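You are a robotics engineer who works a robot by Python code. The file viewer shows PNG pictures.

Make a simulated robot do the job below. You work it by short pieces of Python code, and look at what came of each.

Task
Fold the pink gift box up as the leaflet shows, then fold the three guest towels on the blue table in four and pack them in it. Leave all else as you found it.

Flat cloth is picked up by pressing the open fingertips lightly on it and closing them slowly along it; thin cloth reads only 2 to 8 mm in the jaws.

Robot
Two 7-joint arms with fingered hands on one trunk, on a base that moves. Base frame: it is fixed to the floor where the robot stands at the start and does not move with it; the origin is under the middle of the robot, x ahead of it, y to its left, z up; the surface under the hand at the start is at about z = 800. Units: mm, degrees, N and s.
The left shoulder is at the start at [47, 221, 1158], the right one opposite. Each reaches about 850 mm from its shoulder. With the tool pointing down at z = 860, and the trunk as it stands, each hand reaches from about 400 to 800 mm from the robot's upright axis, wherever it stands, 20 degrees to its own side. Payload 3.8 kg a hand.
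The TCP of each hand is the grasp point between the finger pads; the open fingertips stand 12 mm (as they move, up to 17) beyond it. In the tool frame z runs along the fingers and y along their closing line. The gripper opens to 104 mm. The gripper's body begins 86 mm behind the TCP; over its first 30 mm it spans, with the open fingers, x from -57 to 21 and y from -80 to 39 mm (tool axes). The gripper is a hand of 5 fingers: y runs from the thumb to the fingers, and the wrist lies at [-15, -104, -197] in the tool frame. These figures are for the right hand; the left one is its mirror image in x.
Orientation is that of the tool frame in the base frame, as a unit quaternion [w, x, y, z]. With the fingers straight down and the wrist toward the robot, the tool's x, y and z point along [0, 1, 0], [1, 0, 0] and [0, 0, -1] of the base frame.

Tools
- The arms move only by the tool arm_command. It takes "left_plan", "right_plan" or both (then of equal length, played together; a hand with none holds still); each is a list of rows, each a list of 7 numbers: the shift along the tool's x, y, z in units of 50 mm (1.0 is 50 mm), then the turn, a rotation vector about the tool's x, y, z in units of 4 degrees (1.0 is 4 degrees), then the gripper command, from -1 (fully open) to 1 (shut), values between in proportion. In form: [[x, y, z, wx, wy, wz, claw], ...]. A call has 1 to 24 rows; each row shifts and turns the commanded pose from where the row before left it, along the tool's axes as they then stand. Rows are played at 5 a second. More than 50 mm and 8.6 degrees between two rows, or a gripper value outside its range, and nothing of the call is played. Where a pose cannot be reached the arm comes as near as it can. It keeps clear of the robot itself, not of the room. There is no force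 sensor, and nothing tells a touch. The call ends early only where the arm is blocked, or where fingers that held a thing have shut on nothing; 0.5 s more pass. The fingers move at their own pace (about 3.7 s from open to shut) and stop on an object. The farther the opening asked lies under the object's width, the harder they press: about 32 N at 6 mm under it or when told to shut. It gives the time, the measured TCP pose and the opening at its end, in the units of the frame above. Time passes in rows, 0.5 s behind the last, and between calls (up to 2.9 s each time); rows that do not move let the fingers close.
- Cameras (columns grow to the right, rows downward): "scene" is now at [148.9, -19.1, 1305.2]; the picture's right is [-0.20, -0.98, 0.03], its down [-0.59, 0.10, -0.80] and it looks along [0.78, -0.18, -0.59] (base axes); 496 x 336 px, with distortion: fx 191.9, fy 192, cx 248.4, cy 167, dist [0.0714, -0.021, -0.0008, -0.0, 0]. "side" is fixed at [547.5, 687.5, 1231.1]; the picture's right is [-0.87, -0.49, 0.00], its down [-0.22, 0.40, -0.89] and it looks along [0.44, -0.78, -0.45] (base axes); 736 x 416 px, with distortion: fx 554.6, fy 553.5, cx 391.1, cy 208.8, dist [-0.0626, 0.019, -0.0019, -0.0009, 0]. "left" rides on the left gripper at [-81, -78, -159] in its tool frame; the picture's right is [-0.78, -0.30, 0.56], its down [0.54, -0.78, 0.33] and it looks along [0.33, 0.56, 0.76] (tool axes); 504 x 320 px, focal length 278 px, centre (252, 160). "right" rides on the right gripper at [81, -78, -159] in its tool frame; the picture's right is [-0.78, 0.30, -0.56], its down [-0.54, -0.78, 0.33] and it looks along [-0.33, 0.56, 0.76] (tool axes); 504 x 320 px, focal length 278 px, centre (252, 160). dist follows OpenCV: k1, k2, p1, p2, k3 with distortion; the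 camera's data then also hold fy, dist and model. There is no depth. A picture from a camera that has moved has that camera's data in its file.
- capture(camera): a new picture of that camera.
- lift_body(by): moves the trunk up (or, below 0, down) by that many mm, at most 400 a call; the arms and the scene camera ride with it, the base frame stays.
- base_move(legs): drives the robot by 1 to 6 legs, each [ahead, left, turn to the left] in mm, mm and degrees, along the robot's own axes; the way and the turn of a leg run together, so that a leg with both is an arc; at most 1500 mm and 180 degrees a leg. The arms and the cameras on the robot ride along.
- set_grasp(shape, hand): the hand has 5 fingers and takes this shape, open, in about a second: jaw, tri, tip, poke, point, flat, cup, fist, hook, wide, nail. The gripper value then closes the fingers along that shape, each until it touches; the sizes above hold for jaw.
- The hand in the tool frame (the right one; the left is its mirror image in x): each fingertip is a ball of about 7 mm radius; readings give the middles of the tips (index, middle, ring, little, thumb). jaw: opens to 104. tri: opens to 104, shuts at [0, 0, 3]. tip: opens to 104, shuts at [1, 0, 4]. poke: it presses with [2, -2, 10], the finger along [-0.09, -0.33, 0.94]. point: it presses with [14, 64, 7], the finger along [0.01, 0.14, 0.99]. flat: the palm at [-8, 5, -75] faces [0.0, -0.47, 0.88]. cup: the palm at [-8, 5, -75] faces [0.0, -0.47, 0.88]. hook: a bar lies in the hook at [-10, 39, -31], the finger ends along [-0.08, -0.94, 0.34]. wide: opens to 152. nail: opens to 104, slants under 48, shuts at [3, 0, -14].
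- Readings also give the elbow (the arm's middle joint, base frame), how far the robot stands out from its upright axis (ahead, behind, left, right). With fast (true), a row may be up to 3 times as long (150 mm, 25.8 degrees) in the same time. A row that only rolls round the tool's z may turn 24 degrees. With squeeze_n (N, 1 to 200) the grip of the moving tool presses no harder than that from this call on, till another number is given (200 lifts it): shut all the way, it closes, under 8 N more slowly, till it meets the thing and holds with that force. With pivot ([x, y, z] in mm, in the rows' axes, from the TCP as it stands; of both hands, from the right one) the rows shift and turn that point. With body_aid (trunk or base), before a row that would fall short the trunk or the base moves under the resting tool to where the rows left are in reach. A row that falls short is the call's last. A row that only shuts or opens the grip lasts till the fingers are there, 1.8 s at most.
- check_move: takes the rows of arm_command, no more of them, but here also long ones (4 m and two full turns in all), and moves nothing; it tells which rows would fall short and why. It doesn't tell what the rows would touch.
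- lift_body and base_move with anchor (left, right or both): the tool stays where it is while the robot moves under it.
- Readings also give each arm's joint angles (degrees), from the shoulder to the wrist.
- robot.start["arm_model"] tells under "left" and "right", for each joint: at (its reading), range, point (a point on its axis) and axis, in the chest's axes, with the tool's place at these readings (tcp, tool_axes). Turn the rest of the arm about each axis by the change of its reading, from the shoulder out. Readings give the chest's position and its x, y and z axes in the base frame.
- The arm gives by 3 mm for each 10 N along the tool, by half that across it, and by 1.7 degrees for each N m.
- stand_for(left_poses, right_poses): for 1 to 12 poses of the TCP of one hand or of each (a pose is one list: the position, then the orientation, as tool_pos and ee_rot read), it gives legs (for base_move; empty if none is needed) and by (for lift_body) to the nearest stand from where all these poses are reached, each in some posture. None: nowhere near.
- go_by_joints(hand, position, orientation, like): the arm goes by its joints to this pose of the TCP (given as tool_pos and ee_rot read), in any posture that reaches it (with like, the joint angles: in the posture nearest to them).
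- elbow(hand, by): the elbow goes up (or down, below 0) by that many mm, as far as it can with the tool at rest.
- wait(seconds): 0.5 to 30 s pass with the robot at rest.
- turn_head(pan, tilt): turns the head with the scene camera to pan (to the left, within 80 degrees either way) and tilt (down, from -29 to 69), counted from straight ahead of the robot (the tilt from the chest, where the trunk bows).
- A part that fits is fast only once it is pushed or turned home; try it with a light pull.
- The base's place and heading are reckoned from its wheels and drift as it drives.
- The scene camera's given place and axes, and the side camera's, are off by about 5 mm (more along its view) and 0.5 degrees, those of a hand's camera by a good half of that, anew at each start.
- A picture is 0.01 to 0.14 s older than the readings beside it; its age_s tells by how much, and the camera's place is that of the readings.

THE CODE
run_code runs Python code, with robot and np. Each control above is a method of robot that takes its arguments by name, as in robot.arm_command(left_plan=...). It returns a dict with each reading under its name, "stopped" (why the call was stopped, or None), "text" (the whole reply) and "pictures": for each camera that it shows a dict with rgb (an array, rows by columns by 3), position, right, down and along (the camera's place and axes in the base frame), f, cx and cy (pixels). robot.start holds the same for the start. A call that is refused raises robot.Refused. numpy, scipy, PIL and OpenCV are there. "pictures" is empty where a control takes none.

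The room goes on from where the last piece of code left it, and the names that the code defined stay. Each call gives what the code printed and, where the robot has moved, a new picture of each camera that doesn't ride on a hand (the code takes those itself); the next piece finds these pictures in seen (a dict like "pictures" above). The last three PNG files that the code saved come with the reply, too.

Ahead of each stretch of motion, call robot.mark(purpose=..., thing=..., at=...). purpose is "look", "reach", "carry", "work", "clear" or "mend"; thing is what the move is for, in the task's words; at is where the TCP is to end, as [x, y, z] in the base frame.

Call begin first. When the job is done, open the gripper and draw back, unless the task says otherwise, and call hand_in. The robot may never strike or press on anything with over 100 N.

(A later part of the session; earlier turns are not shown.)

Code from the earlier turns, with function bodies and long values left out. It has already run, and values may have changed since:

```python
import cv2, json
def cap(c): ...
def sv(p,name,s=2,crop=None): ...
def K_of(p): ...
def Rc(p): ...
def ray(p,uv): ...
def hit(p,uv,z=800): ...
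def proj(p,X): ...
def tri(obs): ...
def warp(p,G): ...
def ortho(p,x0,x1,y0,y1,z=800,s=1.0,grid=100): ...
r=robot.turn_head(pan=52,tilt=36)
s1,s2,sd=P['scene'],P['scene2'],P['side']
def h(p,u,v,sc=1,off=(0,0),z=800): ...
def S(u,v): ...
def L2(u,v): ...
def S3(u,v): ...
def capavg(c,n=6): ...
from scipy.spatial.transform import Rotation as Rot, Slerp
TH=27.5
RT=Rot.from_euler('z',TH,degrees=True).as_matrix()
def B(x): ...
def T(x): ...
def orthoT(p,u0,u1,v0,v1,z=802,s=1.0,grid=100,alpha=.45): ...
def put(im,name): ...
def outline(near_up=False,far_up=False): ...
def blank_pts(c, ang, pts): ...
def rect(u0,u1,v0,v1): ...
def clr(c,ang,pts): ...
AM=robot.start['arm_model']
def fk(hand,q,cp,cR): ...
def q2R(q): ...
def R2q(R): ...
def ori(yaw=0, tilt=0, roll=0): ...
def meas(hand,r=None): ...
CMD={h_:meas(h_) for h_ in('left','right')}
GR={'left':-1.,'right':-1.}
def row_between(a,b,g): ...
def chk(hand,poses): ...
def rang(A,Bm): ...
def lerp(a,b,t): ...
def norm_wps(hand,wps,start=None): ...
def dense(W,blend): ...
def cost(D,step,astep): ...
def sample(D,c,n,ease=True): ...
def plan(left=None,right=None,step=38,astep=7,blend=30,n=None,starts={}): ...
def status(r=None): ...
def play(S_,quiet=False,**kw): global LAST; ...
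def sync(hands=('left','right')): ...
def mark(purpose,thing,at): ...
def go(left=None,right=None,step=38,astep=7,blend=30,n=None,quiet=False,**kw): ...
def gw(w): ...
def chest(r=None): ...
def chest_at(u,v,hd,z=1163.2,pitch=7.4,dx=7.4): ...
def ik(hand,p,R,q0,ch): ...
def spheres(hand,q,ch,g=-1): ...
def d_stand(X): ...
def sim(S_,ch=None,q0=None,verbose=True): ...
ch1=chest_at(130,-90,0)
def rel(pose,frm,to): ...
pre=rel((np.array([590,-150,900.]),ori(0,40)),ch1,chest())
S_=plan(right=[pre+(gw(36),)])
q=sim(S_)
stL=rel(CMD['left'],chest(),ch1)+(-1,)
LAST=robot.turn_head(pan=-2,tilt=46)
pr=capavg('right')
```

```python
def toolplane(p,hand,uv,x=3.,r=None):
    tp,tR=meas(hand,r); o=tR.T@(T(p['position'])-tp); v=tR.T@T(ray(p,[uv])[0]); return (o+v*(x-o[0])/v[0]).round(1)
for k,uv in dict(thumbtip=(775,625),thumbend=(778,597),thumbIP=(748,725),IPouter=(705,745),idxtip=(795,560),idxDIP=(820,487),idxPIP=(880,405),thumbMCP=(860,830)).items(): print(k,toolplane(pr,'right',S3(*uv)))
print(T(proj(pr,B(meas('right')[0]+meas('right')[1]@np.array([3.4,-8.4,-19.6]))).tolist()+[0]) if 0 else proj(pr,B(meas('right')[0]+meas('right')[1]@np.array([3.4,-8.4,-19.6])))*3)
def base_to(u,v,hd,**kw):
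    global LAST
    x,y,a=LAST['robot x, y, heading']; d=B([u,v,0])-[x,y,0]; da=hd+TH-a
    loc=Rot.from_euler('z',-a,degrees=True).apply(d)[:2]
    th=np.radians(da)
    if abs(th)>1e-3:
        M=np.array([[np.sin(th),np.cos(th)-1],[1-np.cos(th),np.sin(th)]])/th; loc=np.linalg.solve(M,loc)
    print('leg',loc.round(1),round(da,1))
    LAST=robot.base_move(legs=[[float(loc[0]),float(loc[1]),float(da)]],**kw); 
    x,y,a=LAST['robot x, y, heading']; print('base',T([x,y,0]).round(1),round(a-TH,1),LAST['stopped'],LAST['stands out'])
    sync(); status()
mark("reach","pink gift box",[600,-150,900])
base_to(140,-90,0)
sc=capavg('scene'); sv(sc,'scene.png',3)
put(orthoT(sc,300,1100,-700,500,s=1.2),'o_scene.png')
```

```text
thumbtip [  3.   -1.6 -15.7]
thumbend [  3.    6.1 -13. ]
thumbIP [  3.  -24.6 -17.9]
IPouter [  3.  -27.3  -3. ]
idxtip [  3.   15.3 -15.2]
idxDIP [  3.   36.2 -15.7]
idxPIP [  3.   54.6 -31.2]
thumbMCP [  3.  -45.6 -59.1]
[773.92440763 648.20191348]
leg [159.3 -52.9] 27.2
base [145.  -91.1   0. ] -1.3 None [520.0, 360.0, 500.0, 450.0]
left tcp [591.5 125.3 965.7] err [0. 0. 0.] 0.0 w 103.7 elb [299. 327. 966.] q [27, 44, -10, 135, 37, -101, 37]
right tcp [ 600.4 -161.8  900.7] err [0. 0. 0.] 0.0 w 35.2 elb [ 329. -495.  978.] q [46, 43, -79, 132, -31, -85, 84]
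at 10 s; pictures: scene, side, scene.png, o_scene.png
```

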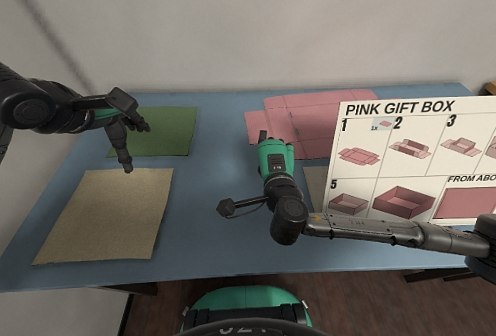

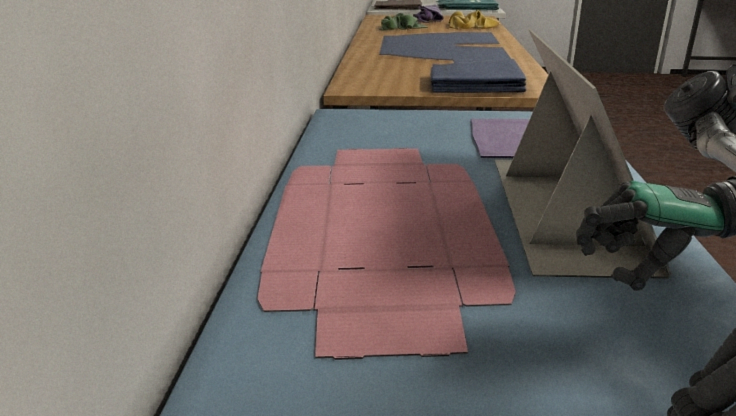

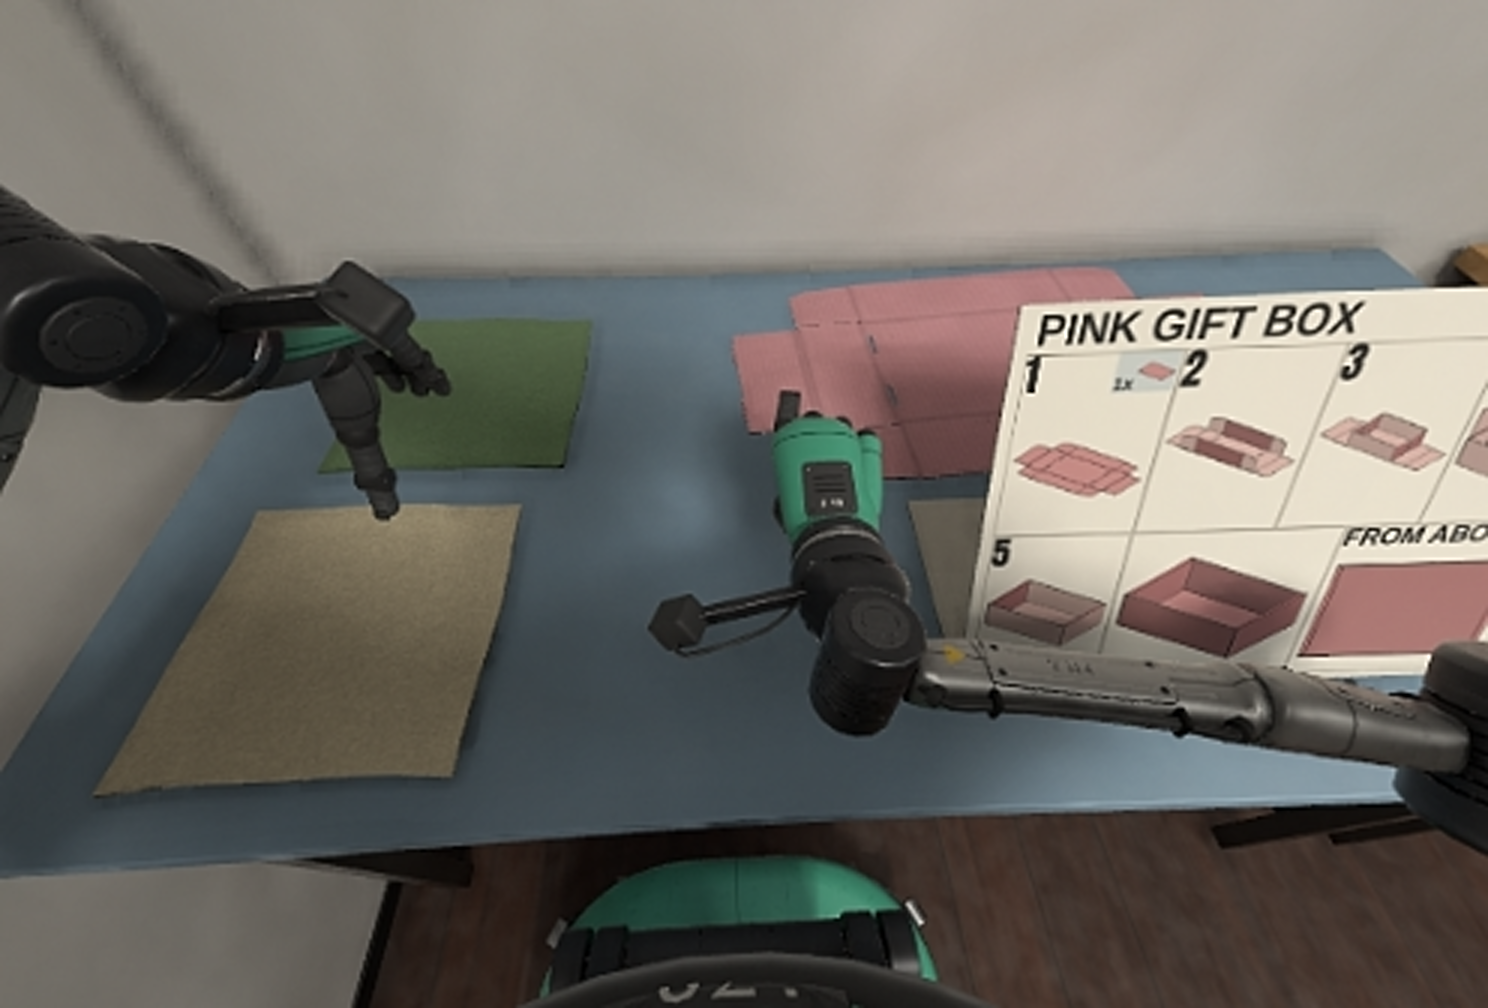

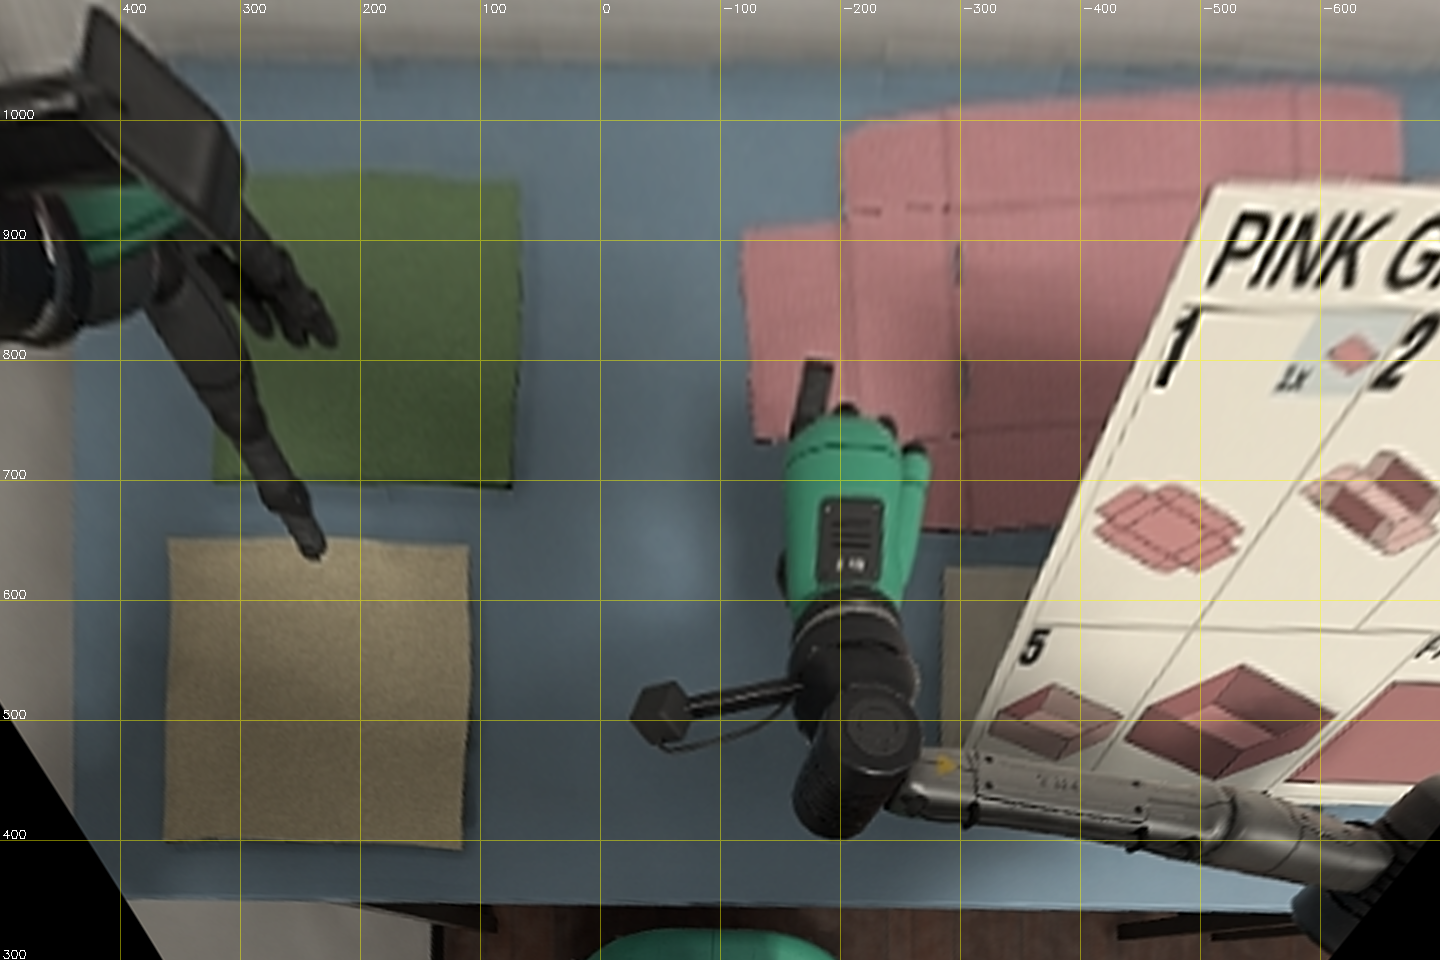

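```python
print(LAST['right_fingertips'],LAST['right_width'])
sd=capavg('side',8); sv(sd,'side.png',10,(565,170,700,305))
pr=capavg('right',8); sv(pr,'right.png',8,(200,110,340,300))
tp,tR=meas('right')
for t in LAST['right_fingertips']: print((proj(sd,B(tp+tR@t))-[565,170]+.5)*10,(proj(pr,B(tp+tR@t))-[200,110]+.5)*8)
# side picture rectified into the tool's y-z plane
ys=np.arange(-80,80,1/6);zs=np.arange(-90,30,1/6)
G=np.stack([np.full((len(zs),len(ys)),2.),*np.meshgrid(ys,zs)],-1)
ims=[]
for p in (sd,pr):
    im=warp(p,B(tp+G@tR.T)); im=(255*(im/255.)**.6).astype(np.uint8)
    for y in range(-80,80,20): cv2.line(im,((y+80)*6,0),((y+80)*6,720),(255,255,0),1);cv2.putText(im,str(y),((y+80)*6+2,12),0,.4,(255,255,255),1)
    for z in range(-80,30,20): cv2.line(im,(0,(z+90)*6),(960,(z+90)*6),(255,255,0),1);cv2.putText(im,str(z),(2,(z+90)*6-2),0,.4,(255,255,255),1)
    for t in (LAST['right_fingertips'][0],LAST['right_fingertips'][4]): cv2.circle(im,(int((t[1]+80)*6),int((t[2]+90)*6)),42,(255,0,0),1)
    ims.append(im)
put(np.vstack(ims),'yz.png')
```

```text
[[2.1, 24.7, -14.2], [-9.1, -3.8, -46.5], [-25.4, -7.1, -54.9], [-34.8, -8.3, -62.1], [0.9, -26.4, -14.3]] 35.2
[198.28548931 752.28726645] [551.82633389 535.3615793 ]
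[571.29861174 658.25819878] [841.61435362 811.66597106]
[603.8905157  553.66758999] [1084.92378393  941.06528658]
[634.59610112 477.76800148] [1259.07249643 1003.93247481]
[ 500.62503847 1008.67378245] [ 385.28087894 1098.63189396]
at 10 s; pictures: side.png, right.png, yz.png
```

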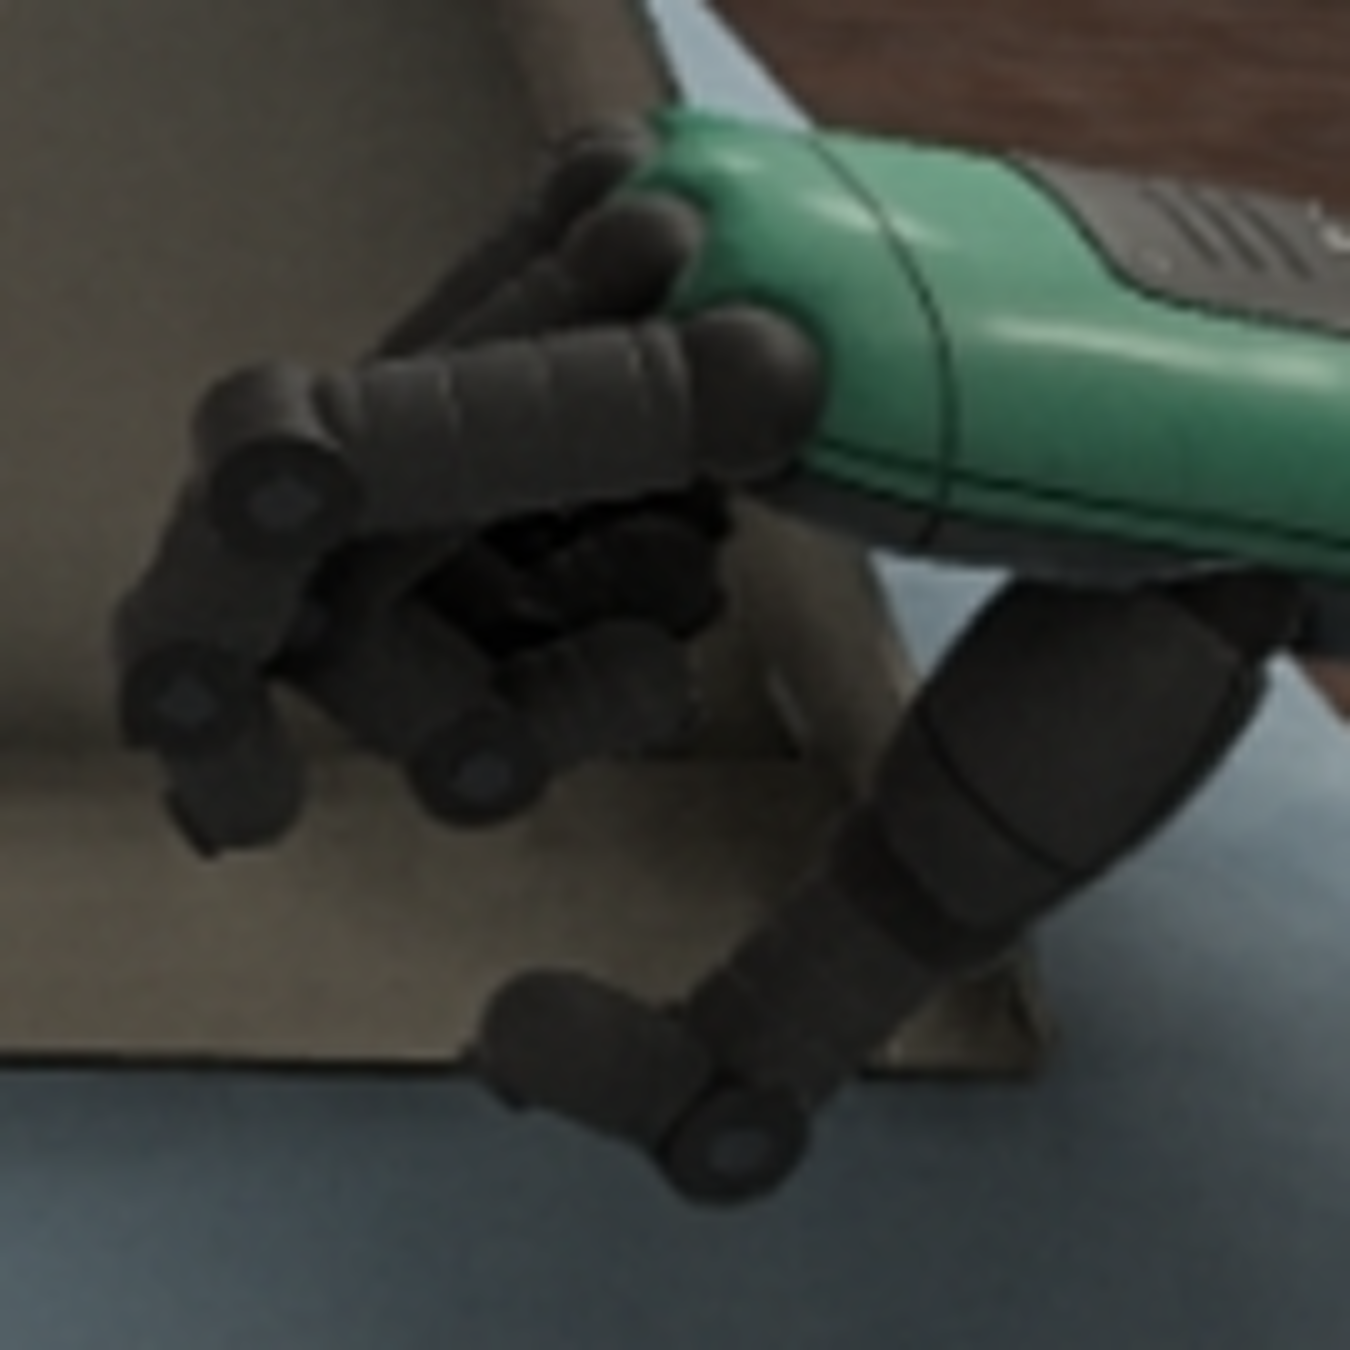

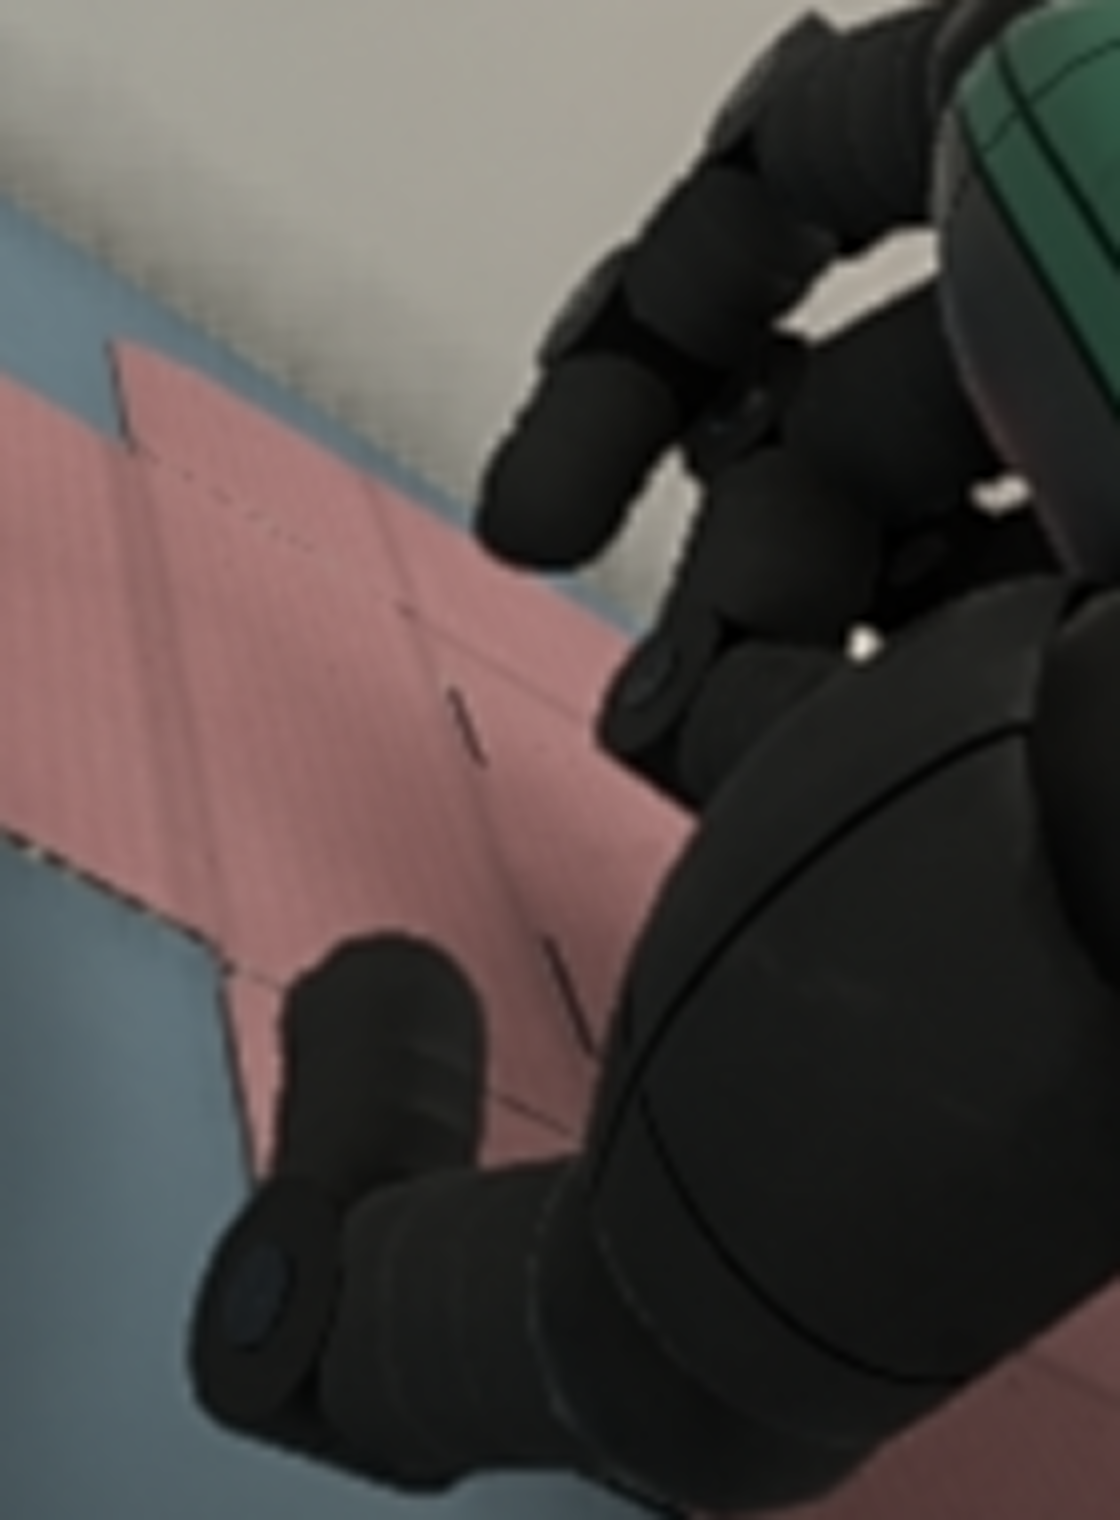

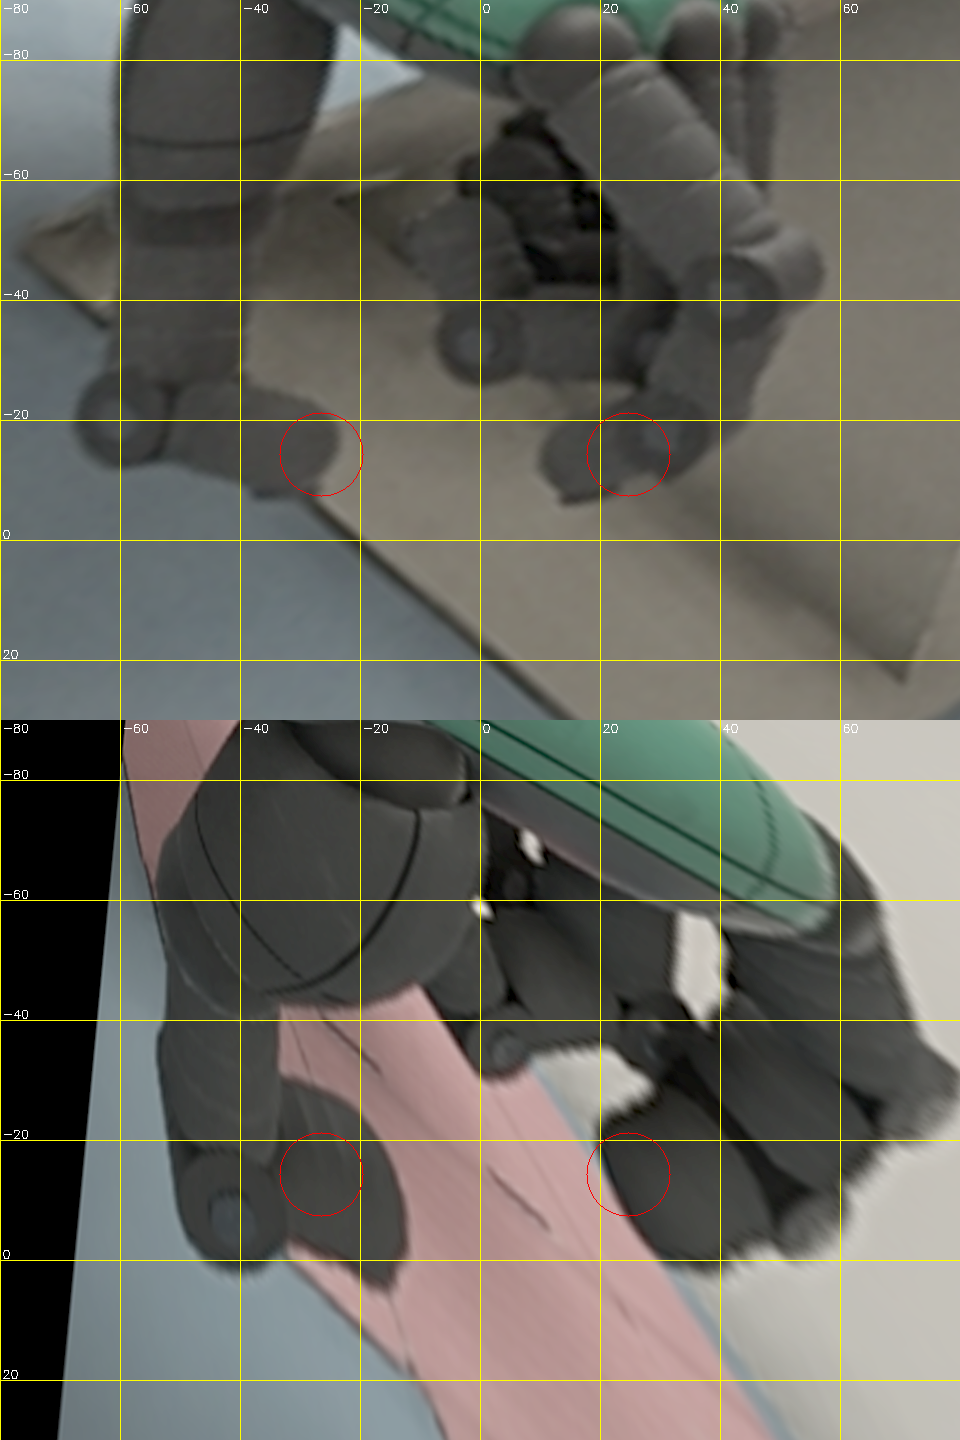

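```python
def bl(c,ang,a,b,z): return np.r_[blank_pts(c,ang,np.array([[a,b]],float))[0],z]
c0,a0=(841,-443),4.3
c1,a1=(817,-274),5.0
print('clear',clr(c1,a1,outline()))
ZT=802.
NAIL=np.array([1,-22.,-5.])   # thumb nail tip in the tool frame, opening 35
def at(pt,R,off): return (np.array(pt,float)-R@np.array(off,float),R)
for hy,ha,hb in((-45,255,15),(-60,255,15),(-60,255,30),(-70,255,30)):
    print('----',hy,ha,hb)
    L0=(bl(c0,a0,ha,hb,812),ori(hy)); L1=(bl(c1,a1,ha,hb,812),ori(hy+a1-a0))
    S1=plan(left=[(L0[0]+[-20,30,60],L0[1]),L0]); q=sim(S1)
    q=sim(plan(left=[L1],starts={'left':L0+(-1,)}),q0=q)
    W=[]
    for th in np.arange(0,135,10):
        W.append(at(bl(c1,a1,130,92+80*np.cos(np.radians(th)),ZT+80*np.sin(np.radians(th))),ori(a1,8),NAIL))
    q=sim(plan(right=W),q0=q)
```

```text
clear 14.0
---- -45 255 15
13 rows {'left ik': (0, 12, ''), 'left stand': (125, 9, 'cam'), 'left table': (80, 12, 'knuck'), 'left wall': (98, 0, 'upper'), 'arms': (58, 11, 'cam/fing')}
   left [ 70. -11. -43.  29.  44. -52. -18.] elbow [ 455.   49. 1048.]
6 rows {'left ik': (0, 5, ''), 'left stand': (147, 0, 'cam'), 'left table': (80, 5, 'knuck'), 'left wall': (168, 0, 'fing'), 'arms': (51, 1, 'cam/fing')}
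   left [ 53.  18. -37.  69.  49. -65. -19.] elbow [416. 195. 976.]
11 rows {'right ik': (0, 10, ''), 'right stand': (-33, 10, 'fore'), 'right table': (79, 4, 'knuck'), 'right wall': (221, 10, 'fing'), 'arms': (12, 10, 'cam/cam')}
   right [ 67.  23. -67.  82.  28. -64.  52.] elbow [ 429. -409. 1028.]
---- -60 255 15
13 rows {'left ik': (-6, 12, ''), 'left stand': (149, 10, 'cam'), 'left table': (81, 12, 'knuck'), 'left wall': (97, 0, 'upper'), 'arms': (53, 12, 'cam/fing')}
   left [ 78. -16. -39.  11.  59. -51. -47.] elbow [ 461.   26. 1088.]
6 rows {'left ik': (-156, 5, ''), 'left stand': (169, 0, 'cam'), 'left table': (80, 0, 'knuck'), 'left wall': (138, 5, 'fing'), 'arms': (58, 0, 'cam/fing')}
   left [ 91.  -8. -28.   3.  65. -64. -74.] elbow [ 482.   69. 1153.]
11 rows {'right ik': (0, 10, ''), 'right stand': (-33, 10, 'fore'), 'right table': (79, 4, 'knuck'), 'right wall': (221, 10, 'fing'), 'arms': (26, 10, 'fing/fing')}
   right [ 67.  23. -67.  82.  28. -64.  52.] elbow [ 429. -409. 1028.]
---- -60 255 30
13 rows {'left ik': (0, 12, ''), 'left stand': (140, 10, 'cam'), 'left table': (80, 12, 'knuck'), 'left wall': (97, 0, 'upper'), 'arms': (46, 11, 'cam/fing')}
   left [ 72. -11. -41.  24.  55. -55. -40.] elbow [ 458.   46. 1058.]
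6 rows {'left ik': (0, 5, ''), 'left stand': (159, 0, 'cam'), 'left table': (80, 4, 'knuck'), 'left wall': (189, 0, 'fing'), 'arms': (44, 0, 'cam/fing')}
   left [ 54.  18. -36.  66.  58. -69. -37.] elbow [419. 195. 980.]
11 rows {'right ik': (0, 10, ''), 'right stand': (-33, 10, 'fore'), 'right table': (79, 4, 'knuck'), 'right wall': (221, 10, 'fing'), 'arms': (38, 10, 'cam/cam')}
   right [ 67.  23. -67.  82.  28. -64.  52.] elbow [ 429. -409. 1028.]
---- -70 255 30
13 rows {'left ik': (-7, 12, ''), 'left stand': (159, 10, 'cam'), 'left table': (81, 12, 'knuck'), 'left wall': (97, 0, 'upper'), 'arms': (45, 12, 'cam/fing')}
   left [ 79. -16. -40.  10.  64. -56. -59.] elbow [ 461.   26. 1091.]
6 rows {'left ik': (-136, 5, ''), 'left stand': (176, 0, 'cam'), 'left table': (80, 0, 'knuck'), 'left wall': (167, 5, 'fing'), 'arms': (55, 0, 'cam/fing')}
   left [ 90.  -7. -30.   3.  68. -69. -82.] elbow [ 482.   72. 1145.]
11 rows {'right ik': (0, 10, ''), 'right stand': (-33, 10, 'fore'), 'right table': (79, 4, 'knuck'), 'right wall': (221, 10, 'fing'), 'arms': (-3, 10, 'fing/fing')}
   right [ 67.  23. -67.  82.  28. -64.  52.] elbow [ 429. -409. 1028.]
at 10 s; pictures: none, as the robot has not moved
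```

```python
def swivel(hand,q,dz,ch=None):
    ch=ch or chest(); q=np.array(q,float); tp,tR,pts,ax=fk(hand,q,*ch); z1=pts[3][2]+dz
    for it in range(300):
        p,R,pts,ax=fk(hand,q,*ch); e=z1-pts[3][2]
        if abs(e)<1.5: break
        J=np.r_[np.cross(ax,p-pts).T,200*ax.T]; nv=np.linalg.svd(J)[2][-1]
        g=sum(np.cross(ax[i],pts[3]-pts[i])[2]*nv[i] for i in range(3))
        q,_=ik(hand,tp,tR,q+nv*np.sign(g*e)*.7,ch)
    return q
hy,ha,hb=-60,255,32
L0=(bl(c0,a0,ha,hb,812),ori(hy)); L1=(bl(c1,a1,ha,hb,812),ori(hy+a1-a0))
S1=plan(left=[(L0[0]+[-20,30,60],L0[1]),L0]); q=sim(S1)
qa=sim(plan(left=[L1],starts={'left':L0+(-1,)}),q0=q)
for dz in (-60,-90,-110):
    q=dict(qa); q['right']=swivel('right',q['right'],dz); print(dz,q['right'].round(),fk('right',q['right'],*chest())[2][3].round())
    q=sim(plan(right=W[:1]),q0=q)
    q=sim(plan(right=W[1:],starts={'right':W[0]+(.3,)}),q0=q)
```

```text
13 rows {'left ik': (0, 12, ''), 'left stand': (139, 10, 'cam'), 'left table': (80, 12, 'knuck'), 'left wall': (97, 0, 'upper'), 'arms': (45, 12, 'cam/fing')}
   left [ 71. -10. -42.  27.  55. -56. -38.] elbow [ 457.   51. 1052.]
6 rows {'left ik': (0, 5, ''), 'left stand': (157, 0, 'cam'), 'left table': (80, 4, 'knuck'), 'left wall': (191, 0, 'fing'), 'arms': (43, 0, 'cam/fing')}
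   left [ 54.  18. -36.  67.  58. -69. -37.] elbow [418. 197. 979.]
-60 [ 22.  36. -58. 132. -39. -75.  69.] [ 259. -466.  920.]
6 rows {'right ik': (0, 5, ''), 'right stand': (12, 5, 'barrel'), 'right table': (69, 5, 'knuck'), 'right wall': (352, 5, 'fing'), 'arms': (87, 5, 'cam/cam')}
   right [ 35.  29. -51. 109.   6. -73.  50.] elbow [ 322. -437.  931.]
6 rows {'right ik': (0, 5, ''), 'right stand': (-22, 5, 'fore'), 'right table': (78, 0, 'upper'), 'right wall': (221, 5, 'fing'), 'arms': (39, 5, 'cam/cam')}
   right [ 54.  15. -48.  82.  16. -69.  39.] elbow [ 406. -375.  977.]
-90 [  9.  27. -47. 132. -43. -66.  59.] [ 210. -429.  890.]
6 rows {'right ik': (0, 5, ''), 'right stand': (2, 5, 'barrel'), 'right table': (54, 5, 'upper'), 'right wall': (352, 5, 'fing'), 'arms': (87, 5, 'cam/cam')}
   right [ 26.  20. -40. 109.   1. -73.  39.] elbow [ 292. -399.  899.]
6 rows {'right ik': (0, 5, ''), 'right stand': (-9, 5, 'fore'), 'right table': (53, 0, 'upper'), 'right wall': (221, 5, 'fing'), 'arms': (39, 5, 'cam/cam')}
   right [ 48.   9. -37.  82.   9. -71.  30.] elbow [ 392. -345.  953.]
-110 [ -6.  11. -35. 132. -46. -53.  43.] [ 142. -351.  870.]
6 rows {'right ik': (0, 5, ''), 'right stand': (-9, 5, 'barrel'), 'right table': (57, 5, 'fore'), 'right wall': (352, 5, 'fing'), 'arms': (87, 5, 'cam/cam')}
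   right [ 16.   6. -27. 109.  -7. -73.  23.] elbow [ 253. -332.  873.]
6 rows {'right ik': (0, 5, ''), 'right stand': (-9, 0, 'barrel'), 'right table': (41, 1, 'upper'), 'right wall': (221, 5, 'fing'), 'arms': (39, 5, 'cam/cam')}
   right [ 42.  -2. -23.  82.  -2. -71.  18.] elbow [ 372. -295.  934.]
at 10 s; pictures: none, as the robot has not moved
```

```python
def spheres(hand,q,ch,g=-1):
    tp,tR,pts,ax=fk(hand,q,*ch); sx=1 if hand=='right' else -1; o=[];nm=[]
    def caps(a,b,r,name,n=6,r2=None):
        for t in np.linspace(0,1,n): o.append(list(a+(b-a)*t)+[r+((r2 or r)-r)*t]);nm.append(name)
    W=lambda x:tp+tR@(np.array(x,float)*[sx,1,1])
    caps(pts[1],pts[3],55,'upper');caps(pts[3],pts[5],36,'fore',12,26);caps(pts[5],pts[5]+ax[5]*48*sx,38,'barrel',3)
    caps(pts[5],W([-15,-45,-125]),36,'wrist',4);caps(W([4,15,-85]),W([-40,15,-95]),18,'knuck',3)
    caps(W([86,-84,-168]),W([30,-85,-175]),21,'cam',4,10)
    y=7+52*(1-g)/2
    for x,z in((6,3),(-11,4),(-28,0),(-43,-16)): caps(W([x,y,z]),W([x,(y+59)/2-2,z-45]),8,'fing',3)
    caps(W([0,-y,2]),W([2,-(y+60)/2+5,-50]),8,'thumb',3);caps(W([2,-(y+60)/2+5,-55]),W([0,-55,-110]),18,'thumb',3)
    return np.array(o),nm
def overlay(p,s=3):
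    im=cv2.resize(p['rgb'],None,fx=s,fy=s,interpolation=cv2.INTER_CUBIC)
    for h_ in('left','right'):
        X,nm=spheres(h_,LAST[h_+'_joint angles'],chest(),GR[h_]); uv=proj(p,B(X[:,:3])); d=np.linalg.norm(B(X[:,:3])-p['position'],axis=1)
        for a,dd,x in zip(uv,d,X):
            if np.isfinite(a).all(): cv2.circle(im,tuple(((a+.5)*s).astype(int).tolist()),int(x[3]/dd*p['f']*s*(1+.5*((a[0]-p['cx'])**2+(a[1]-p['cy'])**2)/p['f']**2)),(255,255,0),1)
    return im
put(overlay(sc),'ov.png')
for dz in (0,-40):
  for yw0,yw1,t1 in((5,5,30),(-10,-15,8),(-10,-15,30),(-10,-25,30),(-10,-25,45)):
    W=[]
    for th in np.arange(0,135,10):
        k=min(1,th/110); W.append(at(bl(c1,a1,143,92+80*np.cos(np.radians(th)),ZT+80*np.sin(np.radians(th))),ori(yw0+(yw1-yw0)*k,8+(t1-8)*k),NAIL))
    print('--',dz,yw0,yw1,t1)
    q=dict(qa); q['right']=swivel('right',q['right'],dz)
    q=sim(plan(right=W,step=15),q0=q)
```

```text
-- 0 5 5 30
21 rows {'right ik': (0, 20, ''), 'right stand': (-6, 20, 'fore'), 'right table': (72, 7, 'knuck'), 'right wall': (234, 20, 'fing'), 'arms': (30, 20, 'cam/cam')}
   right [ 59.  28. -70.  93.  -4. -56.  72.] elbow [ 401. -429.  998.]
-- 0 -10 -15 8
21 rows {'right ik': (0, 20, ''), 'right stand': (4, 20, 'fore'), 'right table': (73, 7, 'knuck'), 'right wall': (224, 20, 'fing'), 'arms': (27, 15, 'cam/cam')}
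   right [ 64.  14. -62.  77.  13. -80.  67.] elbow [ 432. -363. 1010.]
-- 0 -10 -15 30
21 rows {'right ik': (0, 20, ''), 'right stand': (14, 20, 'fore'), 'right table': (72, 7, 'knuck'), 'right wall': (235, 20, 'fing'), 'arms': (-17, 19, 'cam/cam')}
   right [ 60.  18. -71.  87. -12. -78.  82.] elbow [ 415. -381.  990.]
-- 0 -10 -25 30
21 rows {'right ik': (0, 20, ''), 'right stand': (22, 20, 'fore'), 'right table': (72, 7, 'knuck'), 'right wall': (237, 20, 'fing'), 'arms': (-27, 17, 'cam/cam')}
   right [ 61.  12. -71.  81. -14. -87.  86.] elbow [ 422. -352.  992.]
-- 0 -10 -25 45
21 rows {'right ik': (0, 20, ''), 'right stand': (25, 20, 'fore'), 'right table': (72, 7, 'knuck'), 'right wall': (243, 20, 'fing'), 'arms': (-9, 17, 'cam/cam')}
   right [ 59.  12. -78.  80. -30. -88.  94.] elbow [ 415. -349.  981.]
-- -40 5 5 30
21 rows {'right ik': (0, 20, ''), 'right stand': (0, 20, 'fore'), 'right table': (72, 7, 'knuck'), 'right wall': (234, 20, 'fing'), 'arms': (30, 20, 'cam/cam')}
   right [ 49.  23. -57.  93.  -8. -55.  61.] elbow [ 379. -410.  961.]
-- -40 -10 -15 8
21 rows {'right ik': (0, 20, ''), 'right stand': (13, 20, 'fore'), 'right table': (70, 7, 'upper'), 'right wall': (224, 20, 'fing'), 'arms': (27, 15, 'cam/cam')}
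   right [ 56.   9. -50.  77.   3. -81.  58.] elbow [ 415. -339.  980.]
-- -40 -10 -15 30
21 rows {'right ik': (0, 20, ''), 'right stand': (22, 20, 'fore'), 'right table': (70, 7, 'upper'), 'right wall': (235, 20, 'fing'), 'arms': (-17, 19, 'cam/cam')}
   right [ 50.  13. -59.  87. -20. -75.  73.] elbow [ 391. -361.  956.]
-- -40 -10 -25 30
21 rows {'right ik': (0, 20, ''), 'right stand': (31, 20, 'fore'), 'right table': (70, 7, 'upper'), 'right wall': (237, 20, 'fing'), 'arms': (-27, 17, 'cam/cam')}
   right [ 52.   8. -59.  81. -24. -84.  78.] elbow [ 399. -334.  960.]
-- -40 -10 -25 45
21 rows {'right ik': (0, 20, ''), 'right stand': (34, 20, 'fore'), 'right table': (69, 7, 'upper'), 'right wall': (243, 20, 'fing'), 'arms': (-9, 17, 'cam/cam')}
   right [ 50.   9. -66.  80. -40. -83.  87.] elbow [ 390. -335.  950.]
at 10 s; pictures: ov.png
```

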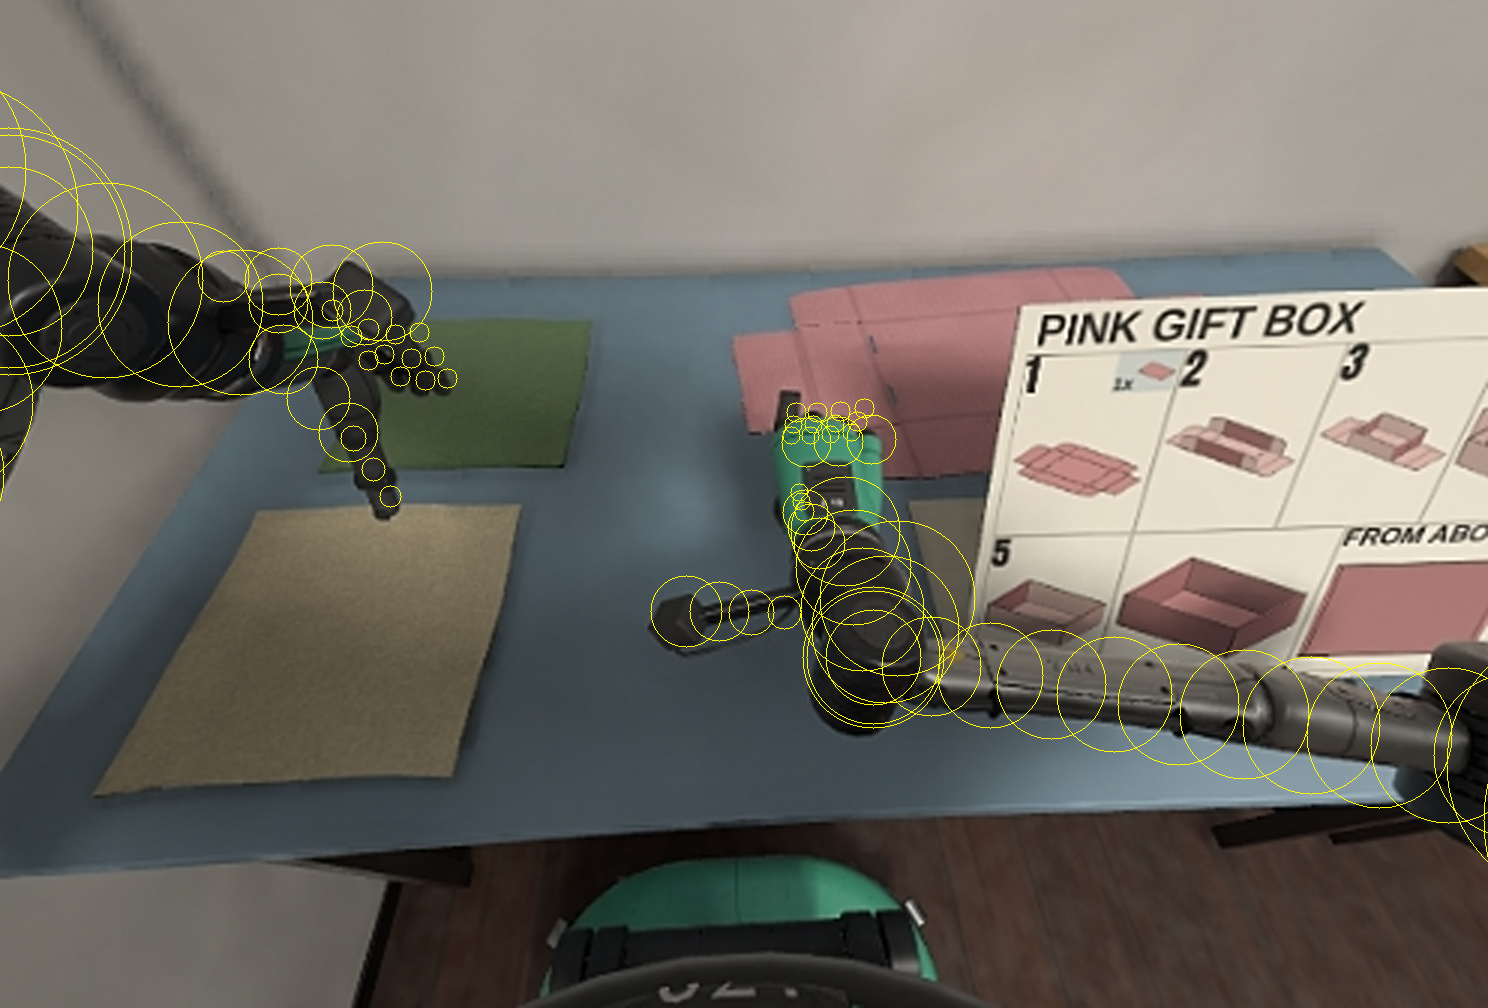

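```python
def spheres(hand,q,ch,g=-1):
    tp,tR,pts,ax=fk(hand,q,*ch); sx=1 if hand=='right' else -1; o=[];nm=[]
    def caps(a,b,r,name,n=6,r2=None):
        for t in np.linspace(0,1,n): o.append(list(a+(b-a)*t)+[r+((r2 or r)-r)*t]);nm.append(name)
    W=lambda x:tp+tR@(np.array(x,float)*[sx,1,1])
    caps(pts[1],pts[3],55,'upper');caps(pts[3],pts[5],32,'fore',14,22);caps(pts[5],pts[5]-tR@[0,.602,.799]*45,34,'barrel',3)
    caps(pts[5]-ax[5]*15,pts[5]+ax[5]*15,34,'j6',2)
    caps(pts[5],W([-15,-45,-125]),34,'wrist',4);caps(W([4,15,-85]),W([-40,15,-95]),18,'knuck',3)
    caps(W([86,-84,-168]),W([30,-85,-175]),21,'cam',4,10)
    y=7+52*(1-g)/2
    for x,z in((6,3),(-11,4),(-28,0),(-43,-16)): caps(W([x,y,z]),W([x,(y+59)/2-2,z-45]),8,'fing',3)
    caps(W([0,-y,2]),W([2,-(y+60)/2+5,-50]),8,'thumb',3);caps(W([2,-(y+60)/2+5,-55]),W([0,-55,-110]),18,'thumb',3)
    return np.array(o),nm
hy,ha,hb=-57,250,32
L0=(bl(c0,a0,ha,hb,820),ori(hy))
S1=plan(left=[(L0[0]+[-15,25,55],L0[1]),(L0[0]+[0,0,15],),L0]); q=sim(S1); print(chk('left',S1['left'])[:200])
mark("reach","pink gift box blank",L0[0])
play(S1)
print(LAST['left_fingertips'])
pl=capavg('left');sv(pl,'left.png',3)
put(np.hstack([orthoT(pl,620,1050,-450,0,z=804,s=1.6,grid=50),orthoT(capavg('side'),620,1050,-450,0,z=804,s=1.6,grid=50)]),'o.png')
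```

```text
13 rows {'left ik': (0, 12, ''), 'left stand': (129, 10, 'cam'), 'left table': (85, 12, 'knuck'), 'left wall': (97, 0, 'upper'), 'arms': (45, 12, 'cam/fing')}
   left [ 70. -10. -43.  31.  52. -56. -32.] elbow [ 456.   53. 1048.]
every row is in reach
left fingertips at the last pose, as now bent (base frame): [[840.0, 157.0, 816.0], [849.0, 172.0, 815.0], [858.0, 186.0, 819.0], [863.0, 201.0, 838.0], [741.0, 220.0, 818.0]]
NOTE ["left joints allow a turn about the tool's z of: [0.0, -70.0]"]
left tcp [ 790.9 -196.1  819.3] err [ 0.6  0.  -0.7] 0.3 w 103.7 elb [ 463.   59. 1056.] q [73, -8, -54, 30, 62, -54, -30]
right tcp [ 601.9 -162.2  900.1] err [ 1.5 -0.3 -0.6] 0.1 w 35.2 elb [ 329. -495.  979.] q [46, 43, -79, 132, -31, -85, 84]
[[-6.0, 58.2, 2.4], [11.8, 58.7, 3.7], [28.2, 60.0, 0.2], [42.7, 57.1, -19.9], [-0.4, -59.3, 2.1]]
at 13 s; pictures: scene, side, left.png, o.png
```

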